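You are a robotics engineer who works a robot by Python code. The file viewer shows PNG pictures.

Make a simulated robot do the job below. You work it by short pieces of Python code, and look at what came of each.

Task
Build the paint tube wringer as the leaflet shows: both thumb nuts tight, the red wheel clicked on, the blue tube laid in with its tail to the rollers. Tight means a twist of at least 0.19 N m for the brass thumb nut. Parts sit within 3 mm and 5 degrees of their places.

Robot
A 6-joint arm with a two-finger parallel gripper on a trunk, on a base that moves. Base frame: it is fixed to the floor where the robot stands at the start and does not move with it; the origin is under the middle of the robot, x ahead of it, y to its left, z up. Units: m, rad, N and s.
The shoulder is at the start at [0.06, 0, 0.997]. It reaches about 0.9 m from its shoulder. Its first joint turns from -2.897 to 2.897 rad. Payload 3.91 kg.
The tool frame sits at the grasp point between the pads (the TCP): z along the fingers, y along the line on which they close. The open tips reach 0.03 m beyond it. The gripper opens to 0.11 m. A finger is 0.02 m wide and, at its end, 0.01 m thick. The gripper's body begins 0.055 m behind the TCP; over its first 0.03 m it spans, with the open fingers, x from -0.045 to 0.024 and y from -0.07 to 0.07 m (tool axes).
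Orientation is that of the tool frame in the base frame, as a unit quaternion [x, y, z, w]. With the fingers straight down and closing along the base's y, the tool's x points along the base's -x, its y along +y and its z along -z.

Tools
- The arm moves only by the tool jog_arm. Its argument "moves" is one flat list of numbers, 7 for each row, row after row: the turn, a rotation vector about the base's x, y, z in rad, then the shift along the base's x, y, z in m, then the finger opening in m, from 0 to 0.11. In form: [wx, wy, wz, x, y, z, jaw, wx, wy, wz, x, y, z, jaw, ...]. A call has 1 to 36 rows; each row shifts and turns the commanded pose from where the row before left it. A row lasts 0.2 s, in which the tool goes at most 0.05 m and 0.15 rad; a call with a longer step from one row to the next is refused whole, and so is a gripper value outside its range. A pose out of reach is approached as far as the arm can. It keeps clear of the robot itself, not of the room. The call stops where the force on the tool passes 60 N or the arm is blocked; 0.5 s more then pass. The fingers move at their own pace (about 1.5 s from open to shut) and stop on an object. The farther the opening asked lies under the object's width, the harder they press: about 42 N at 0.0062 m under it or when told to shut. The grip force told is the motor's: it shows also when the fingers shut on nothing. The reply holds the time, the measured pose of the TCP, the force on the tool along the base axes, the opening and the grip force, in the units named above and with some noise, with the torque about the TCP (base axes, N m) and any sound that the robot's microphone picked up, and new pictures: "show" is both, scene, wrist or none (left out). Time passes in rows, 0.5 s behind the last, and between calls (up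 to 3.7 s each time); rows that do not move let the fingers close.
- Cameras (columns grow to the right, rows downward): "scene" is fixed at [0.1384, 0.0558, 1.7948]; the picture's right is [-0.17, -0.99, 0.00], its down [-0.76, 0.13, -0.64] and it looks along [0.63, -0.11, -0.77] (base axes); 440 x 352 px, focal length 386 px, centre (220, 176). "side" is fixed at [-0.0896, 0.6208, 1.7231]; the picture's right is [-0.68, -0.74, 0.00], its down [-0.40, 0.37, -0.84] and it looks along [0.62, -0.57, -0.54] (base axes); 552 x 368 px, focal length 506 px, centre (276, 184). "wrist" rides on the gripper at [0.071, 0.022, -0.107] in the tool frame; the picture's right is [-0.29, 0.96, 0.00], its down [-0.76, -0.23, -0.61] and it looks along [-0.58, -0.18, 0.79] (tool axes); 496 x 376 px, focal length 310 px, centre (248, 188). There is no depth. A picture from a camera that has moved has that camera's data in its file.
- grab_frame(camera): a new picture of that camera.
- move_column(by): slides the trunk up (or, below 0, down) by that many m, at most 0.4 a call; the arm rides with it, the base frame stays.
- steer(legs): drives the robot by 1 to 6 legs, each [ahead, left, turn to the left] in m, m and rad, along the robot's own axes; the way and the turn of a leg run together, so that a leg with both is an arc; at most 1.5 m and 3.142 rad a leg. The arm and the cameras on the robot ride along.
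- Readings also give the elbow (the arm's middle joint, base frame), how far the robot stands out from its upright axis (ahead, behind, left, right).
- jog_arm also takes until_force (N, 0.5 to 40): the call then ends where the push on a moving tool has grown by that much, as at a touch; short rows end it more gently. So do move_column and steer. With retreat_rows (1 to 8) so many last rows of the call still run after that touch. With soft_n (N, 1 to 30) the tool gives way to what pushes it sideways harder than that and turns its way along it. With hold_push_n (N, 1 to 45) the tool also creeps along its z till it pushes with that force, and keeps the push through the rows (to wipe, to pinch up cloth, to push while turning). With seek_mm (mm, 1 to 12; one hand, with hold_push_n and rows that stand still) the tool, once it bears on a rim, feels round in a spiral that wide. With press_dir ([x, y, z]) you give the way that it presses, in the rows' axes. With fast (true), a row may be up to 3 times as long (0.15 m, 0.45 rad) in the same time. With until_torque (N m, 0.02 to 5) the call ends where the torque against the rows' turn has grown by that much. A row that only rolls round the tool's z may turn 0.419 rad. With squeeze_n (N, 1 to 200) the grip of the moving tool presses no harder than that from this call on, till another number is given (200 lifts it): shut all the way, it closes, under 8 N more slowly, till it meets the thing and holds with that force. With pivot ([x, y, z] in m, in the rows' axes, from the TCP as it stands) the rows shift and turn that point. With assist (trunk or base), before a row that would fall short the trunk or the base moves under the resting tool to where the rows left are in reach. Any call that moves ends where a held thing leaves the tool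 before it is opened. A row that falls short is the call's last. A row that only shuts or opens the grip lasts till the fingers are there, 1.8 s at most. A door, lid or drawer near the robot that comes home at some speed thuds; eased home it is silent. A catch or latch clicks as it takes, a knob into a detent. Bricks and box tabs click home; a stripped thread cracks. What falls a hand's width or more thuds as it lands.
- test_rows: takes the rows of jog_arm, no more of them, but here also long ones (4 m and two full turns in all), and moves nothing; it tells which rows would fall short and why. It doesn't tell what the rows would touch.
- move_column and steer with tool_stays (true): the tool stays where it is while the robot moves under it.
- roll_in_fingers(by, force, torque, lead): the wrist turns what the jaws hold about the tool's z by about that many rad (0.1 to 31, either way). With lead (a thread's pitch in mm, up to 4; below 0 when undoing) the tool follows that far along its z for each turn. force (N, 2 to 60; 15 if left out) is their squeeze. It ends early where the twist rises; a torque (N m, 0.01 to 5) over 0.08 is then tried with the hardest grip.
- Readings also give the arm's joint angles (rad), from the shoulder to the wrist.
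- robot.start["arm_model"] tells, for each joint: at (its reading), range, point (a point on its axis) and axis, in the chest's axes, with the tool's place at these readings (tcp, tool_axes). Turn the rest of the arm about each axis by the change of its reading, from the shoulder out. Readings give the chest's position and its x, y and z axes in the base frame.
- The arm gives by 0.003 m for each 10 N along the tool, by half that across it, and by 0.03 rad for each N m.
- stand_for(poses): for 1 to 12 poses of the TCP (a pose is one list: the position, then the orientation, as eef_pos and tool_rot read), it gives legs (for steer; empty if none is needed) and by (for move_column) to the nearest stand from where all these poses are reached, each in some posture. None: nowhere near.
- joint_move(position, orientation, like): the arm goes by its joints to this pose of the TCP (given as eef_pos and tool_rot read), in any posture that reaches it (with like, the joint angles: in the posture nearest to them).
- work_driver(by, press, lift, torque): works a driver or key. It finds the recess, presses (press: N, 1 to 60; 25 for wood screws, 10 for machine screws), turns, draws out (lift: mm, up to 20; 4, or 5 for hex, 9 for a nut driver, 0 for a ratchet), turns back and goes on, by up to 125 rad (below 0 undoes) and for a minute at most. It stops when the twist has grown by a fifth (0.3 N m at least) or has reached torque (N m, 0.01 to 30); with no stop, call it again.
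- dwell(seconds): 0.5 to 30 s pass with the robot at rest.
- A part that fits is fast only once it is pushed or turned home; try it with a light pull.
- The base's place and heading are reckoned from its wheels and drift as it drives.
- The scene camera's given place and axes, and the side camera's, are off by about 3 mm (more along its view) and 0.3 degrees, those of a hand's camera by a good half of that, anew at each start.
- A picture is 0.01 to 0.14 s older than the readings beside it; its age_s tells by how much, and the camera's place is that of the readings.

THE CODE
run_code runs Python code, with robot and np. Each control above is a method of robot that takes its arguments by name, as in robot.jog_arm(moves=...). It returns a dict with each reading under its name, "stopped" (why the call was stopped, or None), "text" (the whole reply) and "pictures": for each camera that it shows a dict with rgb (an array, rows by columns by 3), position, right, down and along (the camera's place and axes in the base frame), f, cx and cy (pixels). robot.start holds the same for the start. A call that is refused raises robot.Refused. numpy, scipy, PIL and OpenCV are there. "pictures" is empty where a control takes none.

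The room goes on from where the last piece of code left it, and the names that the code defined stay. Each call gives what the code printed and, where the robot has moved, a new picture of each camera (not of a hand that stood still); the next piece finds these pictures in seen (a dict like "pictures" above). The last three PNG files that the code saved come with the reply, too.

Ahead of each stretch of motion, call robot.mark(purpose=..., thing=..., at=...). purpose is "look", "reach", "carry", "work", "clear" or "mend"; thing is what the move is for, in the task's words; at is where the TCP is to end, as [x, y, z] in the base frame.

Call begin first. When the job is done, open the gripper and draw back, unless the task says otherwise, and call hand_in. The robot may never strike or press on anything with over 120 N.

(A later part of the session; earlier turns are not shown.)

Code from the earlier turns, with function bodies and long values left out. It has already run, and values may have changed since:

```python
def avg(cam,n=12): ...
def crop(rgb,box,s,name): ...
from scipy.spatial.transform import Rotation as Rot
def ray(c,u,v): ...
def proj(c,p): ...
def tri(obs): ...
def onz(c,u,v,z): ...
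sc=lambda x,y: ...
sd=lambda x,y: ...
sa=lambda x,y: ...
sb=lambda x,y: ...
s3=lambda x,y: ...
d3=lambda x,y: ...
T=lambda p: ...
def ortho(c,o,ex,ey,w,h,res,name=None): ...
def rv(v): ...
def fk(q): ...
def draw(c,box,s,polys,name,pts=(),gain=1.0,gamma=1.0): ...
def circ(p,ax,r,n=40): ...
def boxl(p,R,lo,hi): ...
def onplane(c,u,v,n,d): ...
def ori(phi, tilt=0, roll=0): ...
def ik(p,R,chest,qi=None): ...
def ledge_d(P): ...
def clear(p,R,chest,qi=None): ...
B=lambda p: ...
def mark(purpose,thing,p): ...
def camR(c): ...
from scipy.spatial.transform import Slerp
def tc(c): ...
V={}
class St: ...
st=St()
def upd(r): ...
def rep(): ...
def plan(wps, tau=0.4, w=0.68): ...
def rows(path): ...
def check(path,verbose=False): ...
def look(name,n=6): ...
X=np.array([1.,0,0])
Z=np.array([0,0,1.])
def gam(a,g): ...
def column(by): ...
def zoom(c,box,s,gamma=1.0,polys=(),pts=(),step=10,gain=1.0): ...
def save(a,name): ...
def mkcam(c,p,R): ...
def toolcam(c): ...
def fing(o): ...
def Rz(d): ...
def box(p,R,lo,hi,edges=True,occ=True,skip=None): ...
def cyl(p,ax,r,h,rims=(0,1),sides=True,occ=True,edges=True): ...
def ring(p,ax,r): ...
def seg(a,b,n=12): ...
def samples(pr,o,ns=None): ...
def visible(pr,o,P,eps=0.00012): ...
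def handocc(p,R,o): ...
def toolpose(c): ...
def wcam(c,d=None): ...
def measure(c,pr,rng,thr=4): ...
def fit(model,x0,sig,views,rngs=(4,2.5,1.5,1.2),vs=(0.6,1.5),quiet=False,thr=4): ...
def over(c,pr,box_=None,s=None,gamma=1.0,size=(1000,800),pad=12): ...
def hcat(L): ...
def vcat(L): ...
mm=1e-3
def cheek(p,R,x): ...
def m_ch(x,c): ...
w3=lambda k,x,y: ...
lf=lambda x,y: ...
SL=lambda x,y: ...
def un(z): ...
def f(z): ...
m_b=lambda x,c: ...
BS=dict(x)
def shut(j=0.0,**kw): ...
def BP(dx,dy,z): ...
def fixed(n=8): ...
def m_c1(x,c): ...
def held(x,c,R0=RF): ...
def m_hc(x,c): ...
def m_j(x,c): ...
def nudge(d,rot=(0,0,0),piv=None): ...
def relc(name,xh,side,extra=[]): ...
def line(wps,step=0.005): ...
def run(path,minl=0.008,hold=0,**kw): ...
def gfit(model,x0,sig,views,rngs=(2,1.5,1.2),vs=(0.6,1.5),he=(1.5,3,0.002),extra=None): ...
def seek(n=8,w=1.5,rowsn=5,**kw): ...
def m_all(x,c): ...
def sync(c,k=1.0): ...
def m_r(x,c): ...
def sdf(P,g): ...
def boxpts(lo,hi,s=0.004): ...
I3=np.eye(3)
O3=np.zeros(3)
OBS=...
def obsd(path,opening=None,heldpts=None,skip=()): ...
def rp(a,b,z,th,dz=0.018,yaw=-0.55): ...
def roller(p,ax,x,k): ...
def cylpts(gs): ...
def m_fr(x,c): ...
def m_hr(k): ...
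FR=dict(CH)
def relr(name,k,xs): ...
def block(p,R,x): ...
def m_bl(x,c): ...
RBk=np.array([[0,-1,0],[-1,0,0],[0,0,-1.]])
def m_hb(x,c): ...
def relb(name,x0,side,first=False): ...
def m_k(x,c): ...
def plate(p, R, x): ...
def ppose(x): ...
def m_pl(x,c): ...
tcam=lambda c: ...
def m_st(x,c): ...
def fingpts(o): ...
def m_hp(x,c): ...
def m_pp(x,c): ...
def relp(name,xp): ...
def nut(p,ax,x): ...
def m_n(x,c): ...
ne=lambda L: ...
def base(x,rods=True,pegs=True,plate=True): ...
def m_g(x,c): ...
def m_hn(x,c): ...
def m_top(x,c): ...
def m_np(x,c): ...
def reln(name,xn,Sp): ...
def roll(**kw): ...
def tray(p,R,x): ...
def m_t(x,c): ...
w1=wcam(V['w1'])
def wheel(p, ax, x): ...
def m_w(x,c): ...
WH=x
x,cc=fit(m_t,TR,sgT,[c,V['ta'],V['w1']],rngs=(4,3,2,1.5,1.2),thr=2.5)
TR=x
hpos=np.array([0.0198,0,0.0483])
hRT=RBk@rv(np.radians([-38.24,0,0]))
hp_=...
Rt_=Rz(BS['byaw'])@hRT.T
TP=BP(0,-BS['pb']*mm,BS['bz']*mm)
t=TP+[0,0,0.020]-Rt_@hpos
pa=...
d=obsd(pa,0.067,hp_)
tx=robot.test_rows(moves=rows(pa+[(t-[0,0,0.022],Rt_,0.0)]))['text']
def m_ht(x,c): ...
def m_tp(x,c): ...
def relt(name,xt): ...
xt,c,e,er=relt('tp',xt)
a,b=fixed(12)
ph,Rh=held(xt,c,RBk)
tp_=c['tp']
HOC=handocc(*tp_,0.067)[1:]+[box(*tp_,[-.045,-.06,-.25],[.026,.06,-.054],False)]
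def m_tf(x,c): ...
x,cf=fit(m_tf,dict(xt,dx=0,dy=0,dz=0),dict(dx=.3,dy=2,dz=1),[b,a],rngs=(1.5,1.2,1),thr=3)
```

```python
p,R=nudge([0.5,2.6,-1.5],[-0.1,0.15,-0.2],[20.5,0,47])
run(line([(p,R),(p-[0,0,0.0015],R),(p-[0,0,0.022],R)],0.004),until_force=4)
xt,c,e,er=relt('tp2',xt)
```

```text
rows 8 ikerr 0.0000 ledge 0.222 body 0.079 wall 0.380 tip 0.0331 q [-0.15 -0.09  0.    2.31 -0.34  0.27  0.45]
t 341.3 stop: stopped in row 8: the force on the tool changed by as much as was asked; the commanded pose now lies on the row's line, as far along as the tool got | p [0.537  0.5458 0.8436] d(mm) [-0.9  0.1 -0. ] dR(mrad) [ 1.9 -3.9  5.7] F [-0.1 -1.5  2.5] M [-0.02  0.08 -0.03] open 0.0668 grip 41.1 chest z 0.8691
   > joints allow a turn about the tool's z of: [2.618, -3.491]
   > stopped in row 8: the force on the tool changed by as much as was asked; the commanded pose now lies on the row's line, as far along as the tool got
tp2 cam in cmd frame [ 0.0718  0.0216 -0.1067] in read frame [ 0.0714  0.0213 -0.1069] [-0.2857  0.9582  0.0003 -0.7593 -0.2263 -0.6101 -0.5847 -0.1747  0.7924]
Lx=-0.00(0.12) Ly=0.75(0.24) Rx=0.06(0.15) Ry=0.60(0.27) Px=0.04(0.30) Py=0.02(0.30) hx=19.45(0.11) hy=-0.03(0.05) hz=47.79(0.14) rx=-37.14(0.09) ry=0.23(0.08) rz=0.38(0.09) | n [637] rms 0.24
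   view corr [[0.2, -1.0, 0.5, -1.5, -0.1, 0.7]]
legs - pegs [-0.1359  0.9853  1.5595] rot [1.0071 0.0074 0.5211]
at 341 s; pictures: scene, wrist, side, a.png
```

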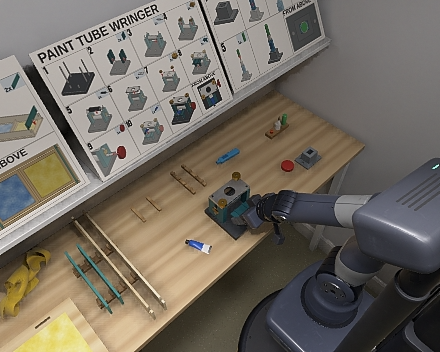

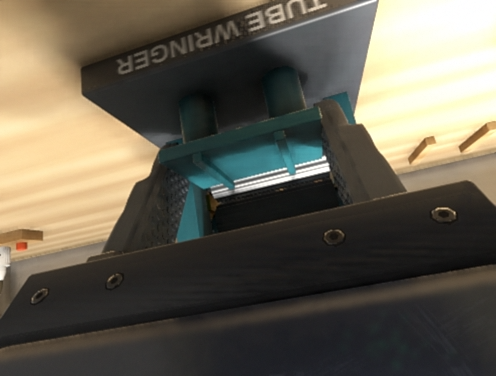

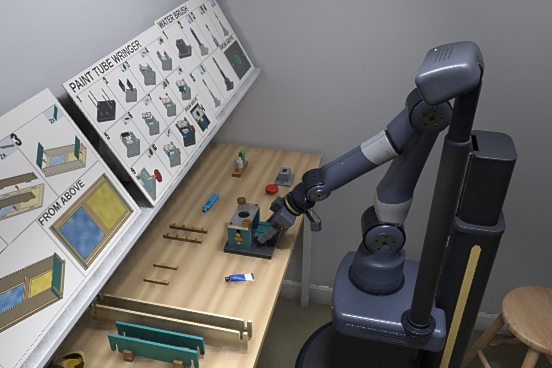

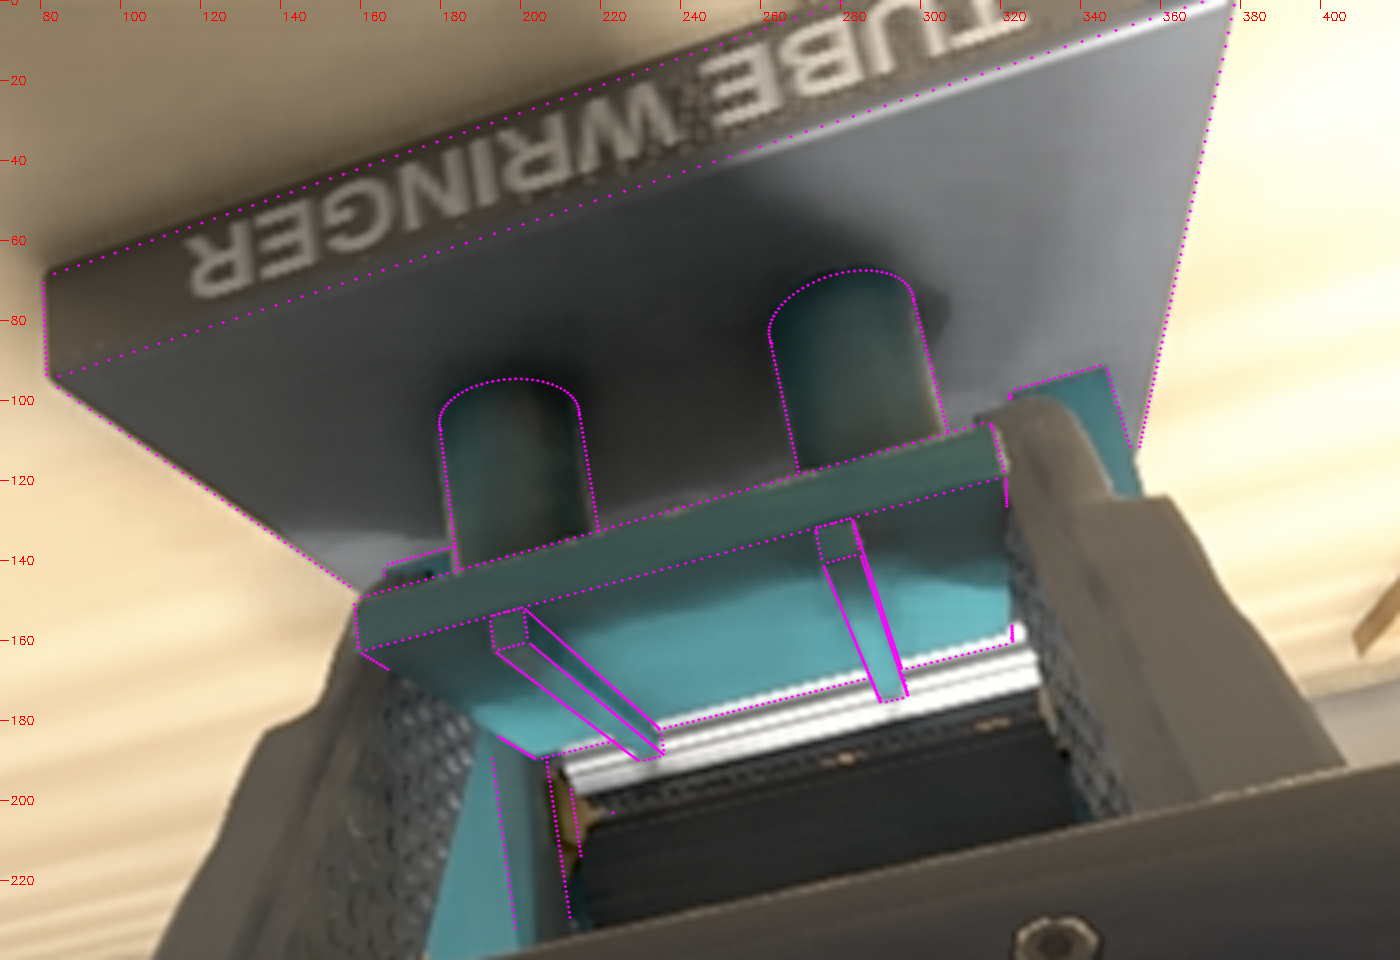

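```python
mark('work','teal feed tray',st.cp-[0,0,0.001])
p,R=nudge([0,-0.3,-0.5])
run(line([(p,R),(p-[0,0,0.0035],R)],0.001),until_force=8)
xt,c,e,er=relt('tp3',dict(xt,hx=20.3,hz=47.3,rx=-38))
```

```text
rows 5 ikerr 0.0000 ledge 0.234 body 0.078 wall 0.381 tip 0.0328 q [-0.15 -0.09  0.    2.31 -0.34  0.27  0.45]
t 342.9 stop: stopped in row 5: the force on the tool changed by as much as was asked; the commanded pose now lies on the row's line, as far along as the tool got | p [0.5364 0.5457 0.8436] d(mm) [-1.5 -0.1  0.1] dR(mrad) [ 2.5 -4.1  6.3] F [ 0.5 -1.2  1.9] M [-0.04  0.06  0.05] open 0.0668 grip 41.6 chest z 0.8691
   > joints allow a turn about the tool's z of: [2.443, -3.491]
   > stopped in row 5: the force on the tool changed by as much as was asked; the commanded pose now lies on the row's line, as far along as the tool got
tp3 cam in cmd frame [ 0.0718  0.022  -0.1069] in read frame [ 0.0713  0.0212 -0.1069] [-0.2844  0.9587 -0.0002 -0.7593 -0.2255 -0.6105 -0.5854 -0.1735  0.7921]
Lx=0.04(0.11) Ly=1.06(0.21) Rx=0.12(0.15) Ry=0.80(0.27) Px=0.04(0.30) Py=0.02(0.30) hx=19.37(0.10) hy=-0.02(0.05) hz=47.92(0.14) rx=-37.12(0.08) ry=0.29(0.08) rz=0.42(0.09) | n [637] rms 0.23
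   view corr [[0.2, -1.0, 0.5, -1.3, -0.3, 1.0]]
legs - pegs [-0.7615  1.0254  1.5168] rot [1.0721 0.0136 0.6535]
at 343 s; pictures: scene, wrist, side, a.png
```

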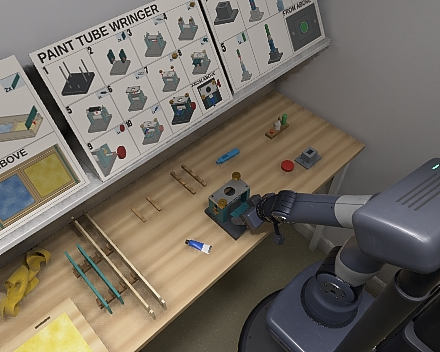

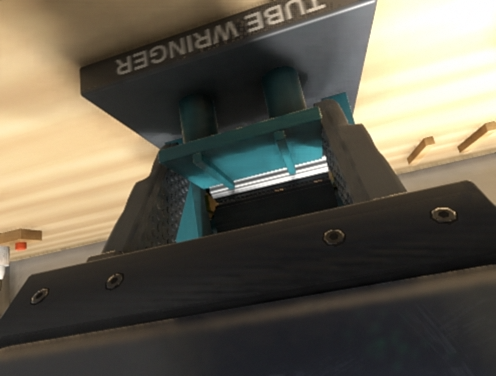

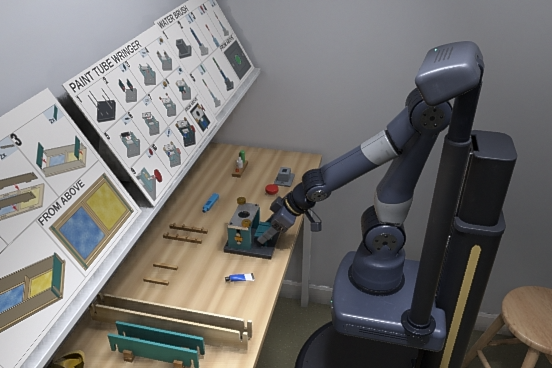

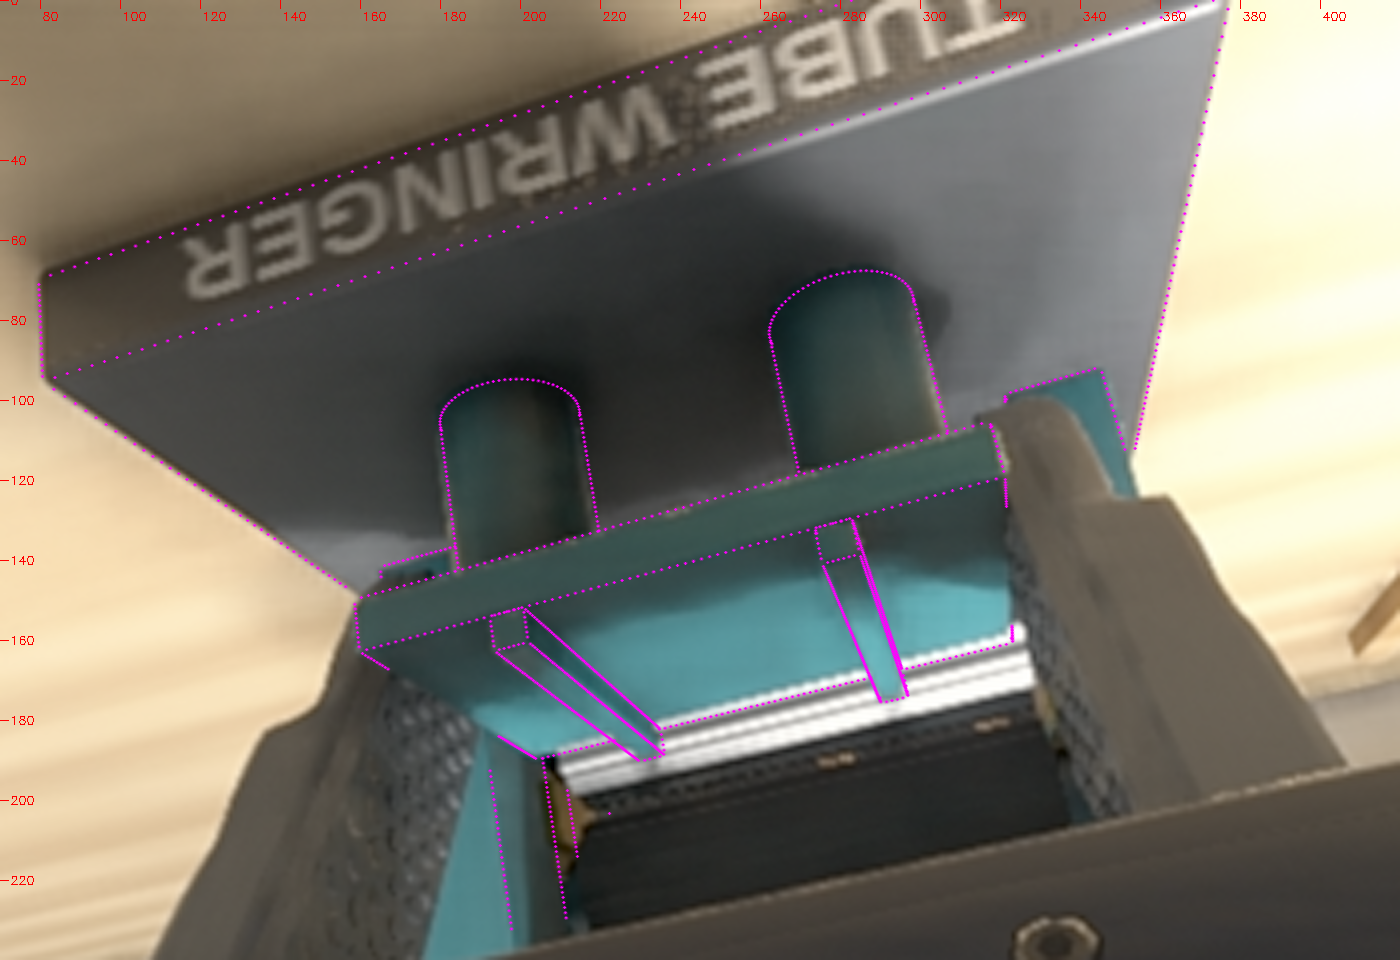

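```python
cT=c
pl=[circ(TP+Rz(BS['byaw'])@[s*.022-0.0007,0,0],Z,.009) for s in(-1,1)]
save(vcat([zoom(c,(165,55,320,125),9,0.5),zoom(c,(165,55,320,125),9,0.5,pl)]),'a.png')
# shaft end from the pictures over the right cheek
def m_sh(x,c):
    p=BP(x['sx']*mm,x['sy']*mm,(x['bz']+x['sh'])*mm);L=roller(p,Rz(x['byaw'])[:,0],x,'s')
    L=[dict(g,edges=i in(2,5)) for i,g in enumerate(L)]
    p,R=c['tp']
    return L+(m_fr(x,c) if c['name'][0]=='b' else m_fr(x,c)+plate(BP(0,0,x['bz']*mm+0.080),Rz(x['byaw']),x))+[box(p,R,[-.014,-.014,.017],[.014,.014,.041],False)]
for k in V: V[k]['name']=k
x,cc=fit(m_sh,dict(FR,sx=-.3,sy=0,sh=25.5,er=3.9),dict(sx=1,sy=1,sh=.7,er=.3,el=.7,jr=.1),[V[k] for k in('n2p','n2p2','b1p','b1p2')],rngs=(3,2,1.5,1.2),thr=3);SH=x
save(hcat([over(q,m_sh(x,q),b,9,gamma=0.8) for q,b in zip([cc[1],cc[2],cc[3]],[(190,30,245,75),(185,85,235,125),(178,120,220,155)])]),'b.png')
print('shaft end at',x['sx']+x['sL']/2+x['sjl2']+x['el'],'shoulder',x['sx']+x['sL']/2+x['sjl2'])
```

```text
er=3.90(0.04) el=15.76(0.12) jr=5.07(0.06) sx=-0.43(0.08) sy=-0.18(0.12) sh=25.52(0.37) | n [584, 613, 578, 486] rms 0.24
   view corr [[-0.6, 0.7, -0.1, 0.3, 0.3, 0.8], [-0.9, 0.1, -0.4, -0.8, 0.9, 0.8], [0.5, -0.0, -0.0, -0.7, 0.1, 1.2], [0.3, -0.0, 0.1, -1.4, 1.9, -2.3]]
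shaft end at 83.49283419142127 shoulder 67.72934668188012
at 343 s; pictures: a.png, b.png
```

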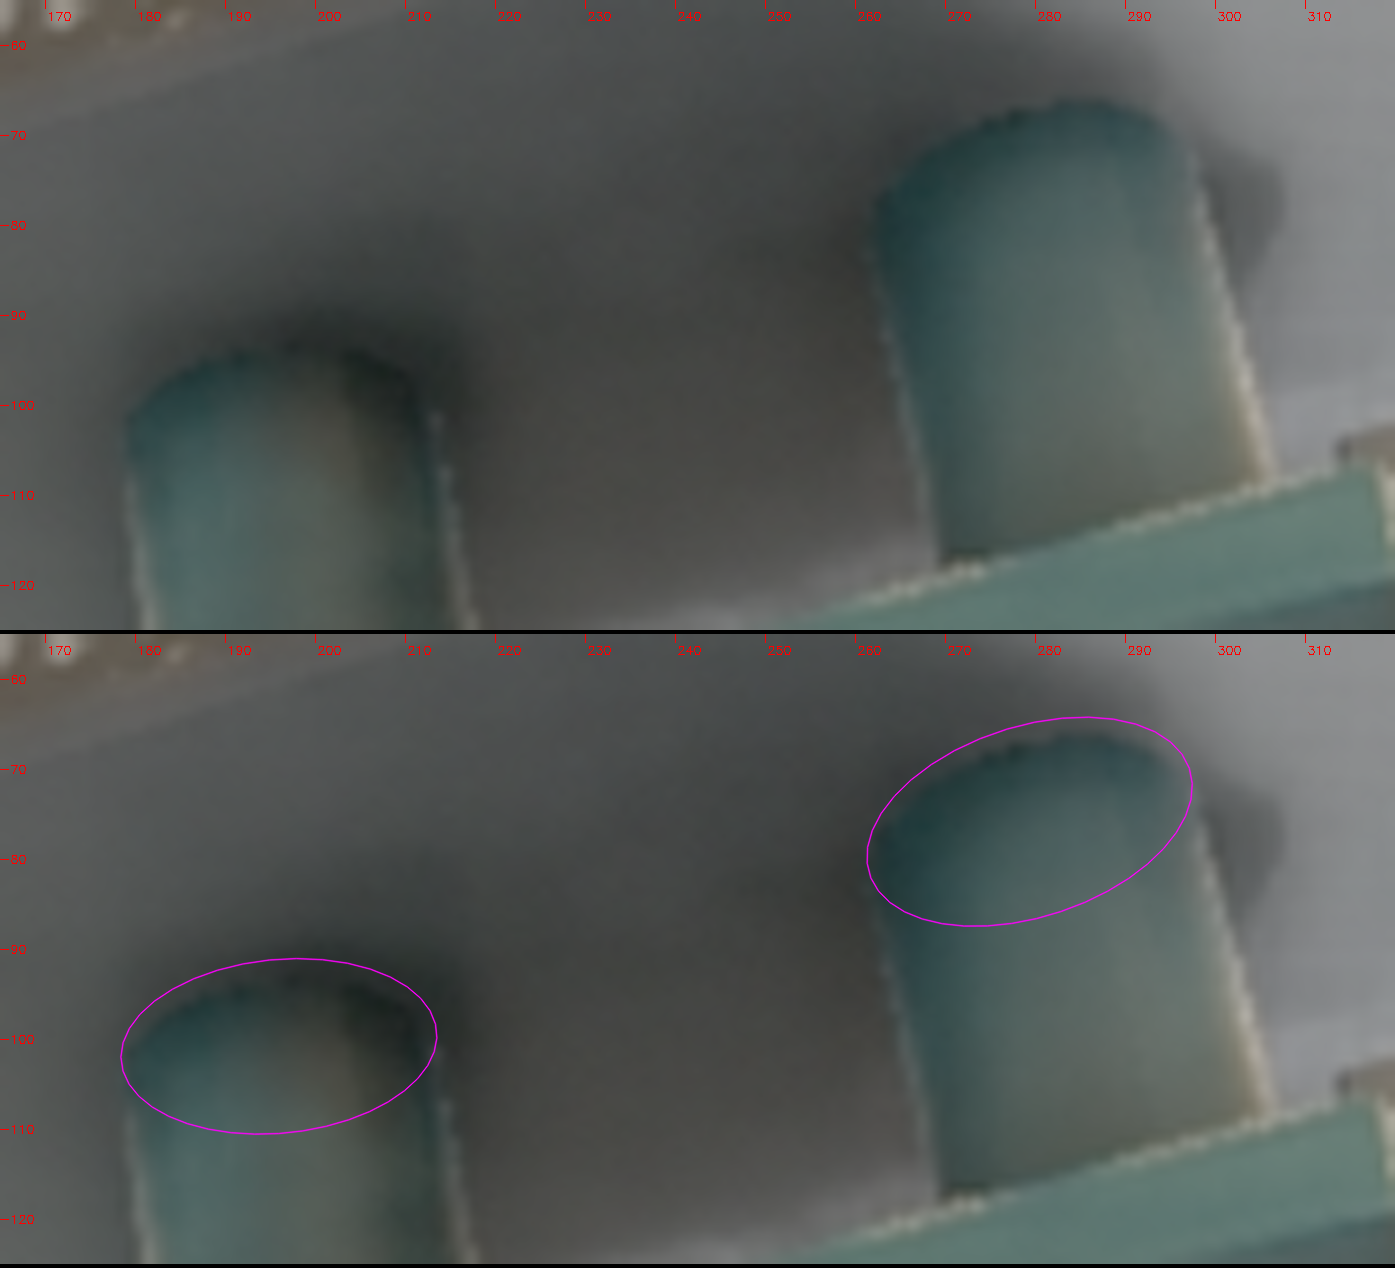

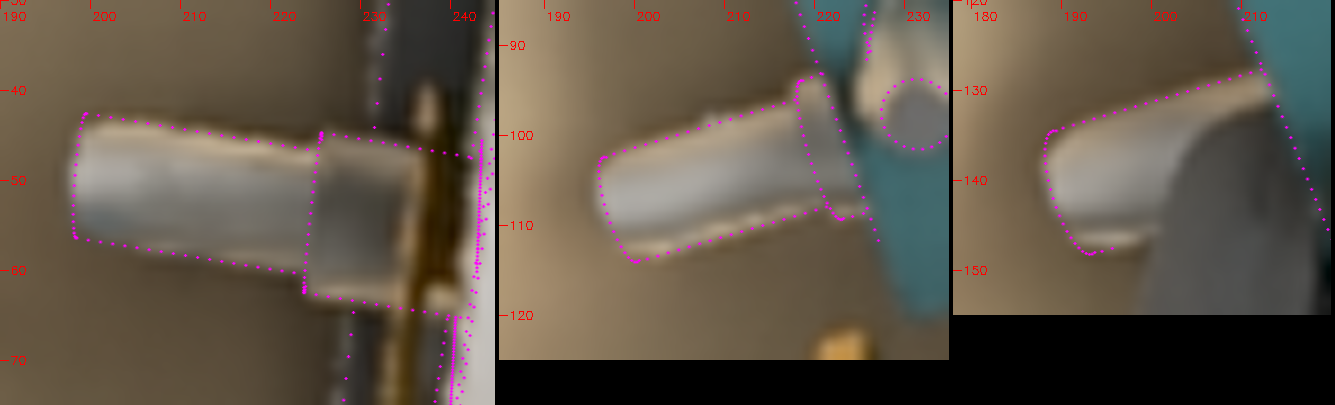

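```python
sync(cT,0.7)
OBS['tray']=tray(TP,Rz(BS['byaw']),TR)
print('holder',[onz(w1,u/3,v/3,.784) for u,v in((578,76),(623,201),(423,130),(481,248))])
OBS['holder']=[box(O3,I3,[.846,.547,.777],[.928,.610,.786]),box(O3,I3,[.864,.557,.777],[.910,.60,.825])]
phW=-140;Rg=ori(phW,-45);wc=np.array([WH['a'],WH['b'],WH['z']-6.2])*mm;g=wc-0.0265*Rg[:,2]
mark('clear','teal feed tray',st.cp+[0,-0.015,0.035])
shut(0.08)
pa=plan([(st.cp+[0,-0.012,0.035],None,None,0.1),([0.66,0.535,0.885],ori(-110,-42),0.06,0.18),(g-0.03*Rg[:,2]+[0,0,0.008],Rg,0.058,0.15)])
d=obsd(pa+[(g,Rg,0.058)]);check(pa+[(g,Rg,0.058)]);assert d>0.003
Rw=ori(180+BS['byaw'],45);SHp=lambda d:BP(d*mm,-0.00018,0.8187)
print(clear(SHp(100)-0.0265*Rw[:,2],Rw,st.chest));obsd([(SHp(82)-0.0265*Rw[:,2],Rw,0.06)])
mark('reach','red wheel',g)
run(pa)
c=look('wa')
x,cc=fit(m_w,WH,dict(a=2,b=2,z=2,dh=1,dr=.5,uh=1,ur=.5),[c,V['w1'],V['n2t'],V['b1p']],rngs=(3,2,1.5,1.2));WH=x
save(over(cc[0],m_w(x,cc[0]),size=(1000,800),gamma=0.7,pad=25),'a.png')
```

```text
sync [-1.4224 -1.4877  0.7996] [ 0.8526 -4.5716  6.3765]
holder [array([0.8469, 0.549 , 0.784 ]), array([0.8485, 0.6065, 0.784 ]), array([0.9258, 0.5476, 0.784 ]), array([0.926 , 0.6059, 0.784 ])]
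t 343.4 stop: None | p [0.5372 0.5456 0.8434] d(mm) [ 0.3  0.9 -0.7] dR(mrad) [ 0.3 -1.6 -7.7] F [-0.3 -0.9  0.1] M [-0.01 -0.01 -0.01] open 0.0801 grip 0.0 chest z 0.8691
   > mean force: [-0.1, 0.02, 0.34]
   > joints allow a turn about the tool's z of: [2.443, -3.491]
{'fing-holder': (14.0, 12), 'fing-wheel': (7.3, 12), 'fing-tray': (5.9, 0)}
rows 13 ikerr 0.0000 ledge 0.191 body 0.033 wall 0.298 tip 0.0055 q [ 0.39  0.31  0.    2.09 -1.55  0.32  1.89]
(array([0.541 , 0.6103, 0.    , 1.5158, 0.6501, 1.5108, 0.8144]), np.float64(2.4866609271117326e-11), np.float64(0.0950700844810603), np.float64(0.06750939751330898), np.float64(0.23793933177405213))
{'fing-cheeks': (14.4, 0)}
rows 12 ikerr 0.0000 ledge 0.191 body 0.062 wall 0.312 tip 0.0347 q [ 0.36  0.19  0.    2.11 -1.26  0.36  1.61]
t 346.3 stop: None | p [0.7734 0.5781 0.8397] d(mm) [ 2.   1.2 -0.3] dR(mrad) [ 1.7 -2.  -3.2] F [ 0.1 -0.3  0.4] M [-0.01  0.03  0.  ] open 0.0602 grip 0.0 chest z 0.8692
   > joints allow a turn about the tool's z of: [1.396, -4.538]
wa cam in cmd frame [ 0.0698  0.0235 -0.1038] in read frame [ 0.0709  0.0235 -0.1059] [-0.2925  0.9562  0.0008 -0.7581 -0.2313 -0.6097 -0.5829 -0.1789  0.7926]
a=801.75(0.61) b=602.51(0.39) z=798.80(0.59) dh=12.33(0.14) dr=21.75(0.08) uh=7.06(0.31) ur=8.38(0.48) | n [77, 65, 65, 26] rms 0.23
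   view corr [[-0.2, -0.1, -0.3, 0.2, -0.0, 0.0], [-0.2, 0.2, 0.1, 0.5, 0.3, 0.1], [0.2, -0.1, 0.1, -0.1, -0.3, -0.1], [0.2, -0.0, 0.1, -0.2, -0.3, -0.0]]
at 346 s; pictures: scene, wrist, side, a.png
```

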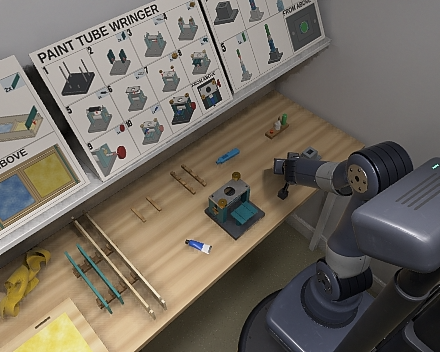

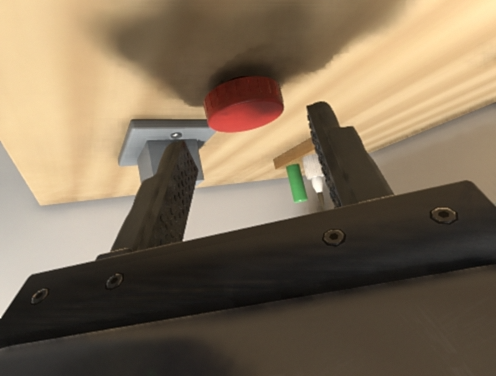

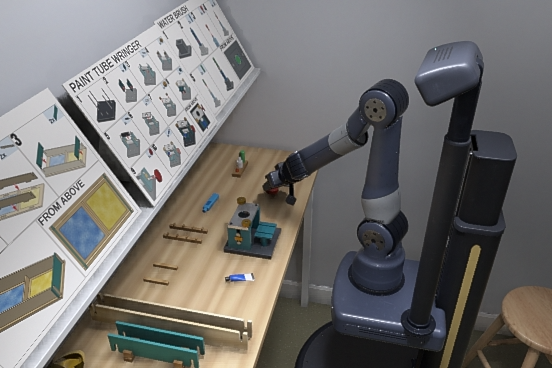

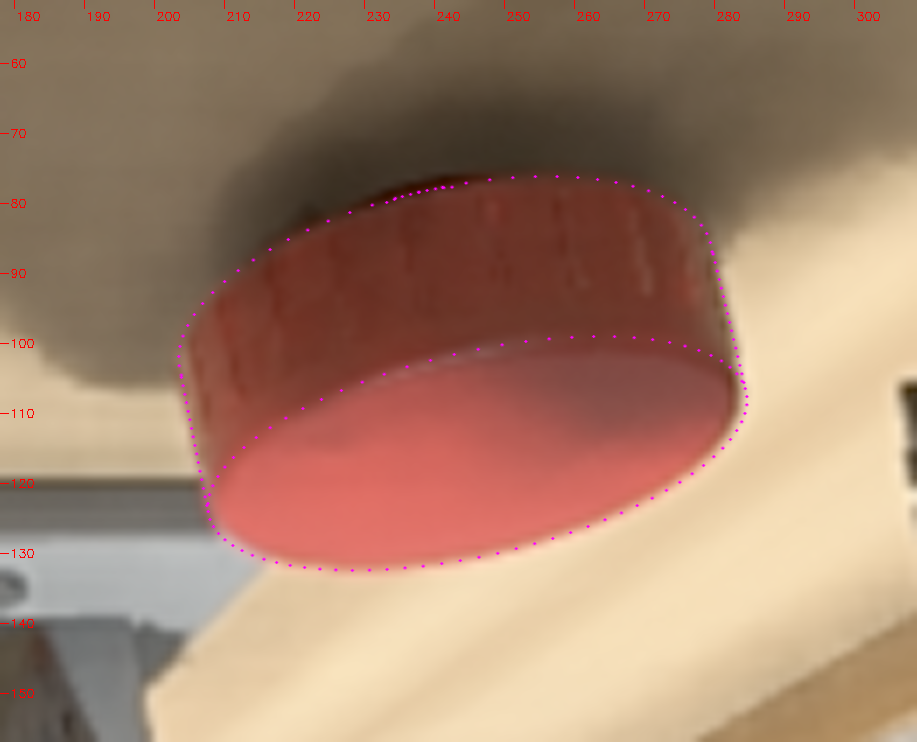

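```python
import inspect
print(st.cp,st.p,st.jaw)
print(WH); print(BS); print(list(OBS.keys())); print(list(V.keys()))
sc,sd=fixed()
save(hcat([zoom(sc,(0,0,440,352),2),zoom(V['wa'],(0,0,496,352),2)]),'a.png')
```

```text
[0.7714 0.5769 0.84  ] [0.7734 0.5781 0.8397] 0.05800000000000001
{'a': np.float64(801.7461949382161), 'b': np.float64(602.5123071881633), 'z': np.float64(798.80152936918), 'dh': np.float64(12.33106859129865), 'dr': np.float64(21.750340552342905), 'uh': np.float64(7.056614054324179), 'ur': np.float64(8.378168023196249)}
{'ba': np.float64(538.0491315016665), 'bb': np.float64(621.6649165583805), 'bz': np.float64(793.1853696932891), 'byaw': np.float64(-0.5787113213741648), 'bw': np.float64(129.08283634890452), 'bf': np.float64(94.41520626644233), 'bk': np.float64(44.02588949236329), 'bt': np.float64(13.519787194814615), 'rs': np.float64(100.20202689524827), 'hs': np.float64(44.05), 'rr': np.float64(2.933991540172344), 'h1': np.float64(94.01793496899525), 'h2': np.float64(85.15025087697897), 'ps': np.float64(44.10790181738999), 'pb': np.float64(64.22293577776671), 'pr': np.float64(2.9050772770594224), 'ph': np.float64(16.176661770233935), 'pr2': np.float64(1.8750067368798742)}
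['base', 'cheeks', 'rack', 'slat', 'holder', 'brush', 'barrel', 'steel', 'black', 'sticks', 'plate', 'nuts', 'wheel', 'rwall', 'tray']
['w1', 'leaf', 'c2hi', 'c2', 'c2g', 'drop', 'c2g2', 'c2l', 'c2p', 'c2p2', 'c2p3', 'c2p4', 'c2p5', 'c2p6', 'c1a', 'c1g', 'c1p', 'c1p2', 'sa', 'sg', 'sp', 'sp2', 'sp3', 'b1a', 'b1g', 'b1p', 'b1p2', 'b1r', 'b2a', 'b2p', 'b2p2', 'b2p3', 'ka', 'kp', 'kp2', 'kp3', 'pa', 'pg', 'pp', 'pp2', 'n1a', 'n1g', 'n1p', 'n1p2', 'n1p3', 'n1t', 'n1t2', 'n2a', 'n2g', 'n2p', 'n2p2', 'n2t', 'ta', 'tg', 'tp', 'tp2', 'tp3', 'wa']
at 346 s; pictures: a.png
```

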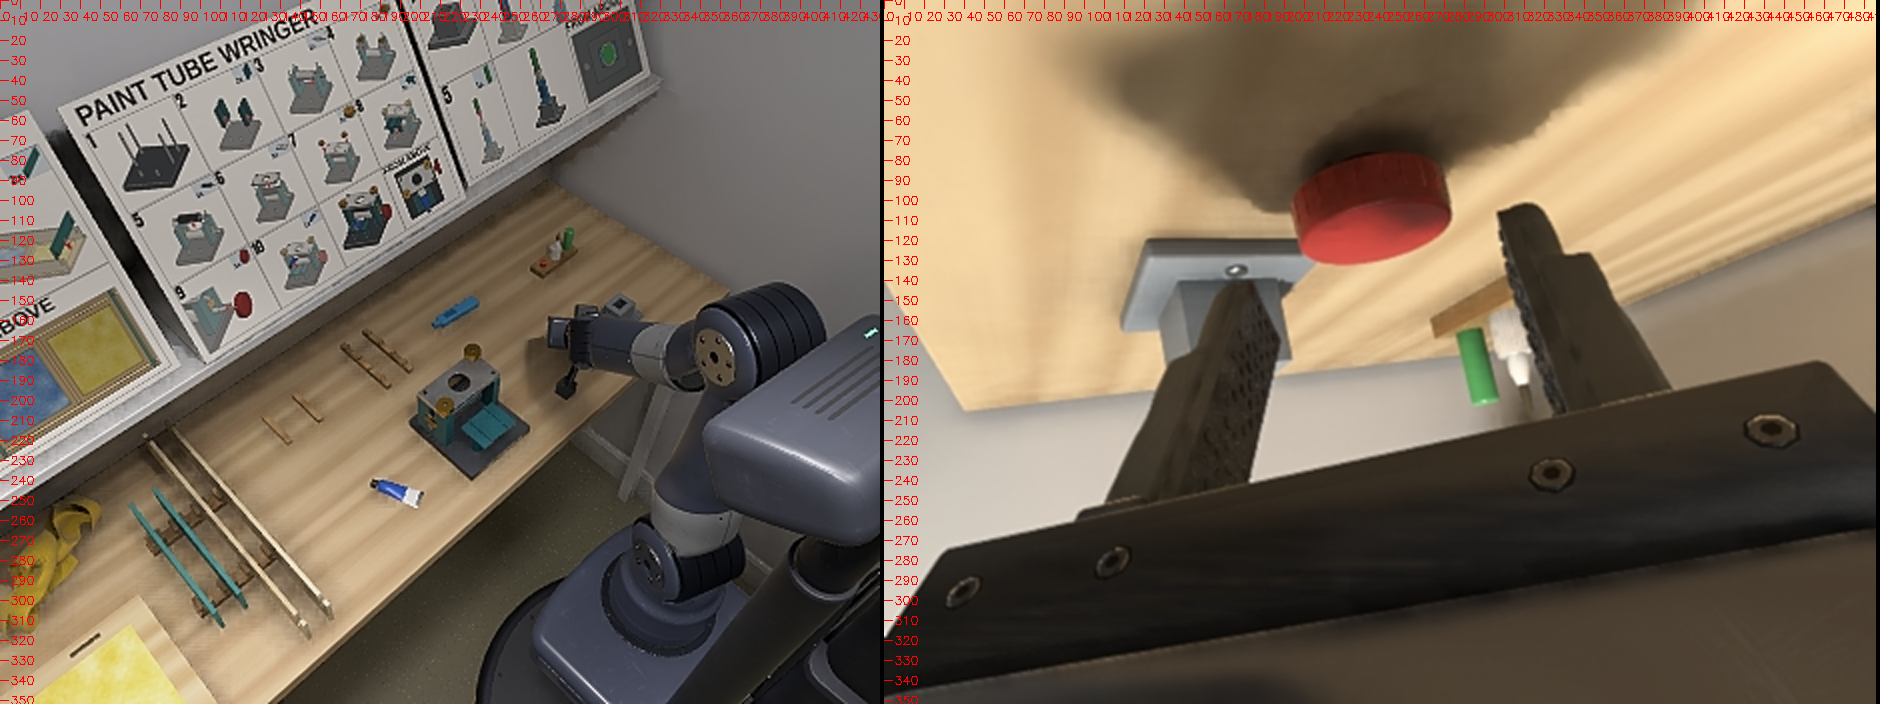

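```python
sync(cc[0],0.7)
wc=np.array([WH['a'],WH['b'],WH['z']-6.2])*mm
g=wc-0.0265*Rg[:,2]
print(g,Rg.T@Z,Rw.T@X, Rg.T@(wc-st.cp))
path=plan([(g,Rg,None,0.05)])
obsd(path)
mark('reach','red wheel',g)
run(path)
c=look('wg')
x,cc=fit(m_w,WH,dict(a=1,b=1,z=0.5,dh=.5,dr=.3,uh=.5,ur=.3),[V['wa'],c])
p,R=cc[1]['tp'];print('tool',p,(p-st.cp)*1e3,Rot.from_matrix(R@st.cR.T).as_rotvec()*1e3,'wheel in tool',R.T@(np.array([x['a'],x['b'],x['z']-6.2])*mm-p)*1e3)
save(hcat([zoom(c,(0,0,496,376),2,step=50),over(cc[1],m_w(x,cc[1]),size=(800,700),pad=25)]),'a.png')
```

```text
sync [ 0.9086  2.3073 -0.7   ] [ 1.4392 -1.0434 -2.8348]
[0.7874 0.5905 0.8113] [-0.7071  0.     -0.7071] [-0.7071  0.0101 -0.7071] [ 0.0062 -0.0007  0.0602]
{'fing-holder': (14.6, 5), 'fing-wheel': (6.9, 3)}
rows 6 ikerr 0.0000 ledge 0.191 body 0.034 wall 0.298 tip 0.0061 q [ 0.39  0.31  0.    2.09 -1.54  0.32  1.88]
t 347.9 stop: None | p [0.7886 0.5904 0.8113] d(mm) [ 1.2 -0.1 -0. ] dR(mrad) [ 2.5 -1.1 -0.6] F [-0.9 -0.2  0.7] M [ 0.03  0.02 -0.01] open 0.0602 grip 0.0 chest z 0.8692
   > joints allow a turn about the tool's z of: [1.047, -4.887]
wg cam in cmd frame [ 0.0714  0.0203 -0.1043] in read frame [ 0.0717  0.0211 -0.1051] [-0.2916  0.9565 -0.     -0.7581 -0.2311 -0.6099 -0.5834 -0.1779  0.7924]
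a=801.99(0.73) b=602.69(0.55) z=798.55(0.36) dh=12.22(0.14) dr=21.76(0.13) uh=5.89(0.21) ur=8.24(0.29) | n [72, 75] rms 0.28
   view corr [[-0.0, -0.0, -0.5, 0.1, 0.1, 0.0], [-0.1, -0.1, 0.8, -0.0, 0.5, -0.0]]
tool [0.7885 0.5905 0.8116] [1.0928 0.072  0.2265] [ 1.6767 -0.3657 -0.9942] wheel in tool [ 0.7841  0.6216 26.423 ]
at 348 s; pictures: scene, wrist, side, a.png
```

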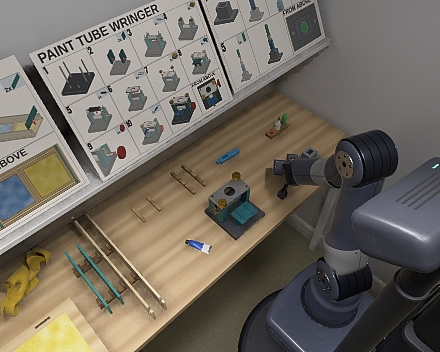

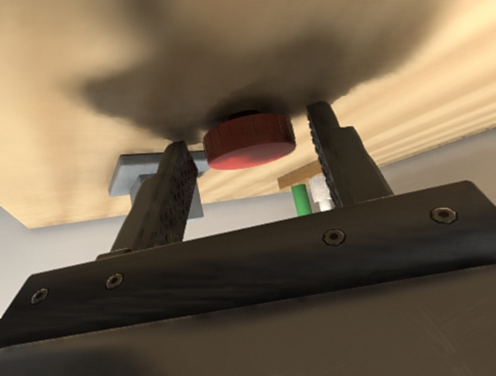

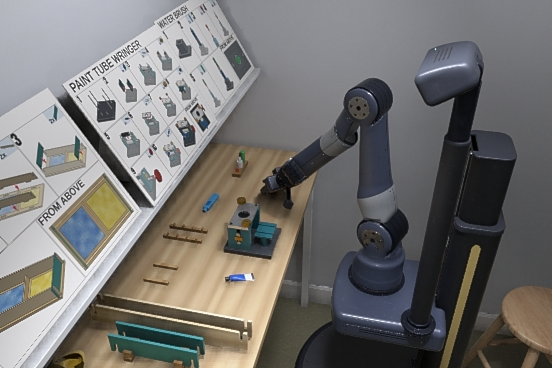

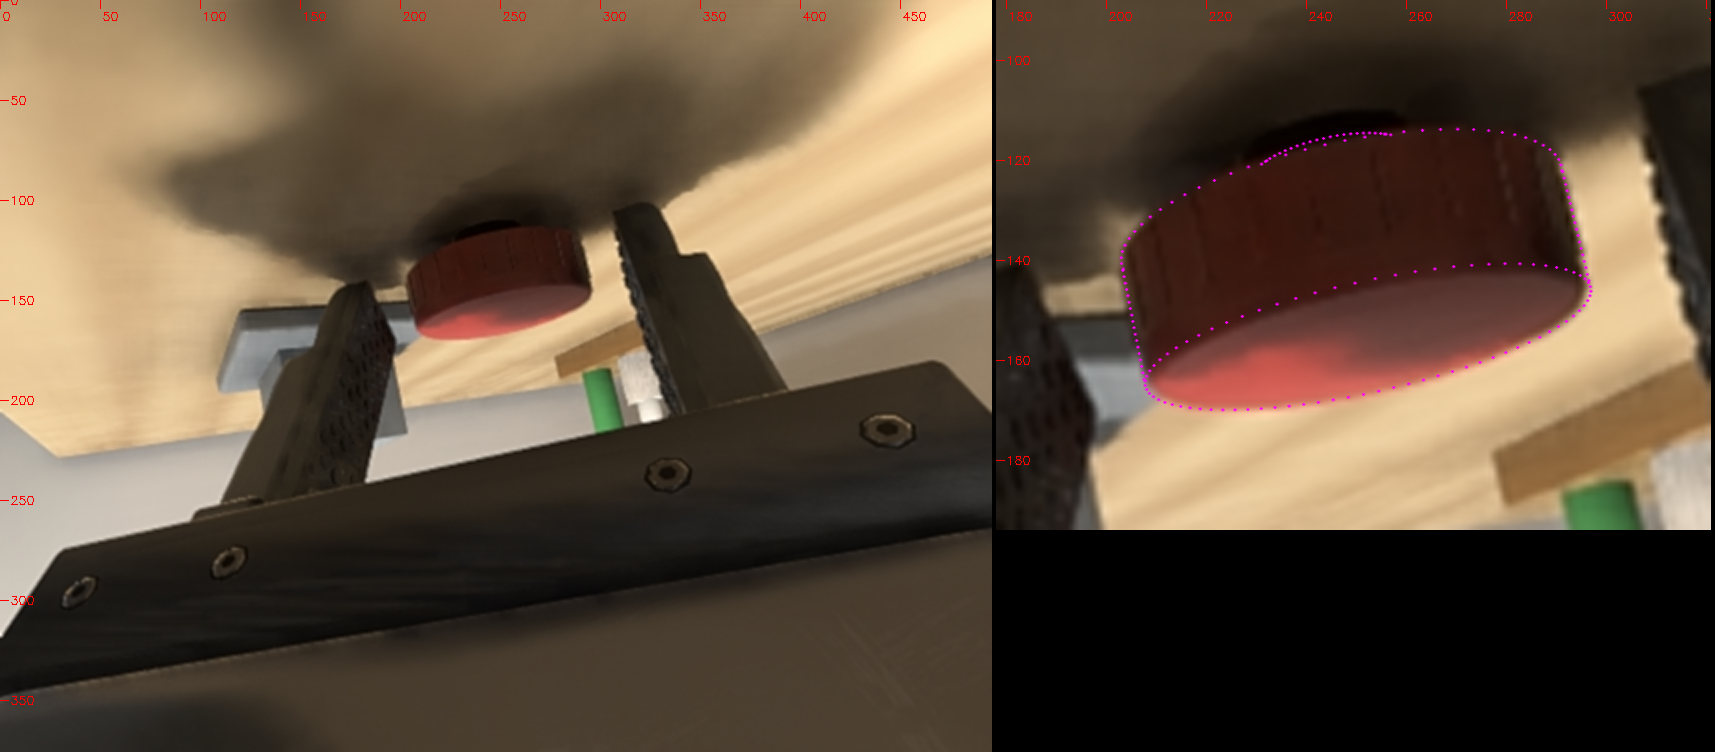

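```python
WH2=dict(x,uh=8.0)
shut(0.0)
c=look('wg2')
RW0=Rg.T  # table axes in tool frame at pick-up
def m_wh(x,c):
    p,R=held(x,c,np.eye(3));ax=R@np.array([-1,0,-1.])/2**.5
    return wheel(p+ax*x['dh']/2*mm,ax,x)
HW=dict(hx=0.8,hy=0.3,hz=26.4,rx=0,ry=0,rz=0,dh=12.2,dr=21.76,uh=8.0,ur=8.3)
x,cc=fit(m_wh,HW,dict(hx=1,hy=1,hz=1,rx=1,ry=1,rz=1),[c],vs=(0.01,0.01))
save(hcat([zoom(c,(0,0,496,376),2,step=50),over(cc[0],m_wh(x,cc[0]),size=(800,700),pad=25,gamma=0.6)]),'a.png')
```

```text
t 349.0 stop: None | p [0.7886 0.5909 0.8109] d(mm) [ 1.2  0.4 -0.4] dR(mrad) [ 0.5 -3.3 -4. ] F [-0.8 -0.1  0.2] M [-0.02 -0.01  0.03] open 0.0428 grip 41.5 chest z 0.8692
   > mean force: [-0.01, 0.1, 0.3]
   > joints allow a turn about the tool's z of: [1.047, -4.887]
wg2 cam in cmd frame [ 0.0714  0.0208 -0.1039] in read frame [ 0.0716  0.0207 -0.1053] [-0.2907  0.9568  0.0013 -0.7588 -0.2296 -0.6096 -0.583  -0.1783  0.7927]
hx=0.59(0.27) hy=0.04(0.18) hz=25.50(0.52) rx=0.19(0.74) ry=-0.30(0.27) rz=-0.19(0.74) | n [66] rms 0.16
   view corr [[-0.0, 0.0, 0.0, -0.0, -0.0, 0.0]]
at 349 s; pictures: scene, wrist, side, a.png
```

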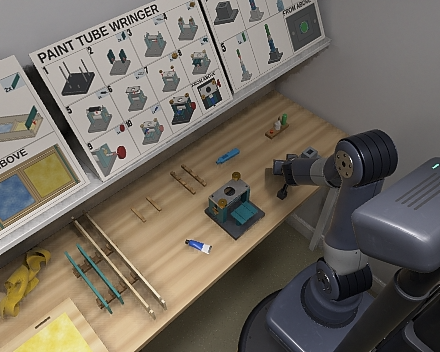

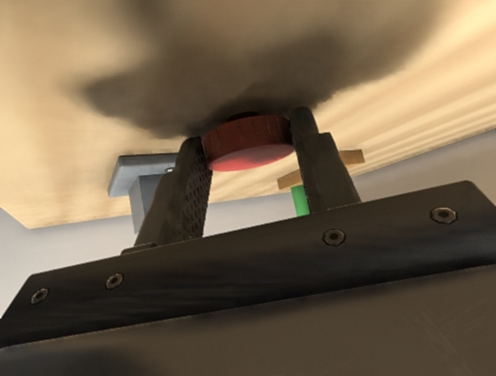

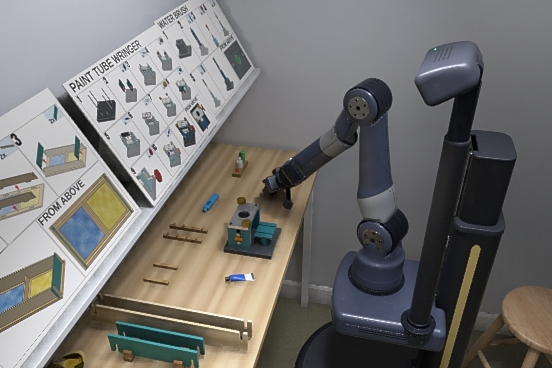

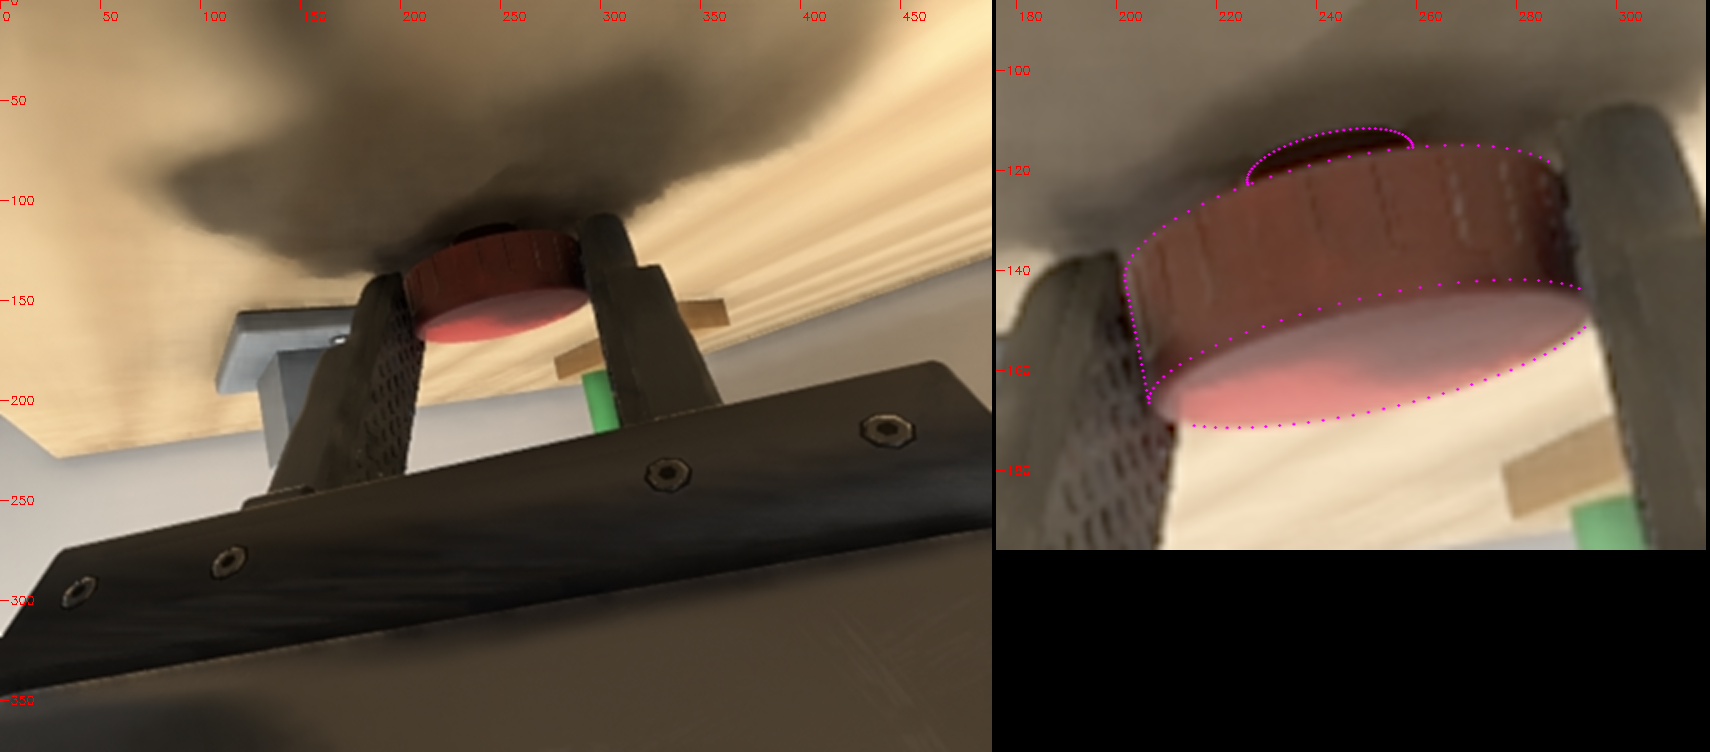

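```python
HW=dict(x); OBS.pop('wheel',None)
hw=np.array([HW['hx'],HW['hy'],HW['hz']])*mm; axT=np.array([-1,0,-1.])/2**.5
WP=cylpts(wheel(hw+axT*6.1*mm,axT,HW))
pw=lambda d,R=Rw:SHp(d)-R@hw
Rm=Slerp([0,1],Rot.from_matrix([Rg,Rw]))
p1=st.cp+[0,0,0.025]
tgt=pw(128)
pm=(p1+tgt)/2+[0.01,0,0.02]
path=plan([(p1,None,None,0.06),(pm,Rm(0.55).as_matrix(),None,0.12),(tgt,Rw,None,0.10)],w=0.6)
print(tgt);obsd(path,0.043,WP);o=check(path,True)
print(robot.test_rows(moves=rows(path))['text'])
```

```text
[0.6845 0.62   0.8363]
{}
[0.7874 0.5905 0.8142] [ 0.39  0.3   0.    2.09 -1.51  0.32  1.85] [0.    0.203 0.036 0.298 0.009]
[0.7874 0.5905 0.8224] [ 0.39  0.28  0.    2.08 -1.42  0.33  1.75] [0.    0.196 0.045 0.298 0.017]
[0.7865 0.5908 0.8322] [ 0.39  0.25  0.    2.06 -1.23  0.33  1.57] [0.    0.187 0.057 0.297 0.027]
[0.7833 0.5919 0.838 ] [ 0.4   0.24  0.    2.02 -0.91  0.37  1.28] [0.    0.177 0.073 0.293 0.031]
[0.7783 0.5937 0.8407] [ 0.41  0.24  0.    1.96 -0.58  0.45  1.  ] [0.    0.168 0.09  0.287 0.033]
[0.7732 0.5955 0.8432] [ 0.42  0.24  0.    1.9  -0.36  0.56  0.84] [0.    0.156 0.097 0.281 0.034]
[0.7681 0.5973 0.8457] [ 0.44  0.26  0.    1.84 -0.2   0.67  0.74] [0.    0.139 0.102 0.276 0.036]
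[0.763  0.5992 0.8481] [ 0.46  0.28  0.    1.78 -0.09  0.78  0.69] [0.    0.124 0.108 0.27  0.039]
[0.7578 0.601  0.8506] [0.48 0.31 0.   1.72 0.01 0.89 0.66] [0.    0.111 0.113 0.266 0.041]
[0.7527 0.6028 0.8531] [0.5  0.34 0.   1.66 0.09 1.   0.65] [0.    0.1   0.119 0.261 0.044]
[0.747  0.6047 0.8548] [0.52 0.37 0.   1.61 0.16 1.1  0.65] [0.    0.091 0.121 0.257 0.046]
[0.7395 0.6067 0.8541] [0.53 0.41 0.   1.57 0.23 1.19 0.66] [0.    0.083 0.117 0.253 0.045]
[0.7304 0.6089 0.8513] [0.54 0.45 0.   1.54 0.29 1.26 0.67] [0.    0.077 0.11  0.249 0.042]
[0.7211 0.6112 0.8482] [0.55 0.49 0.   1.51 0.36 1.33 0.7 ] [0.    0.074 0.101 0.246 0.039]
[0.7119 0.6134 0.8452] [0.57 0.53 0.   1.49 0.42 1.4  0.72] [0.    0.075 0.093 0.243 0.036]
[0.7026 0.6156 0.8422] [0.58 0.57 0.   1.48 0.49 1.45 0.74] [0.    0.078 0.084 0.241 0.034]
[0.6934 0.6178 0.8392] [0.58 0.61 0.   1.47 0.56 1.51 0.77] [0.    0.086 0.075 0.24  0.032]
[0.6868 0.6194 0.8371] [0.59 0.63 0.   1.46 0.61 1.54 0.79] [0.    0.093 0.069 0.239 0.031]
[0.6845 0.62   0.8363] [0.59 0.64 0.   1.46 0.62 1.55 0.79] [0.    0.096 0.066 0.238 0.031]
rows 19 ikerr 0.0000 ledge 0.074 body 0.036 wall 0.238 tip 0.0090 q [0.59 0.64 0.   1.46 0.62 1.55 0.79]
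every row is in reach
at 349 s; pictures: scene, wrist, side
```

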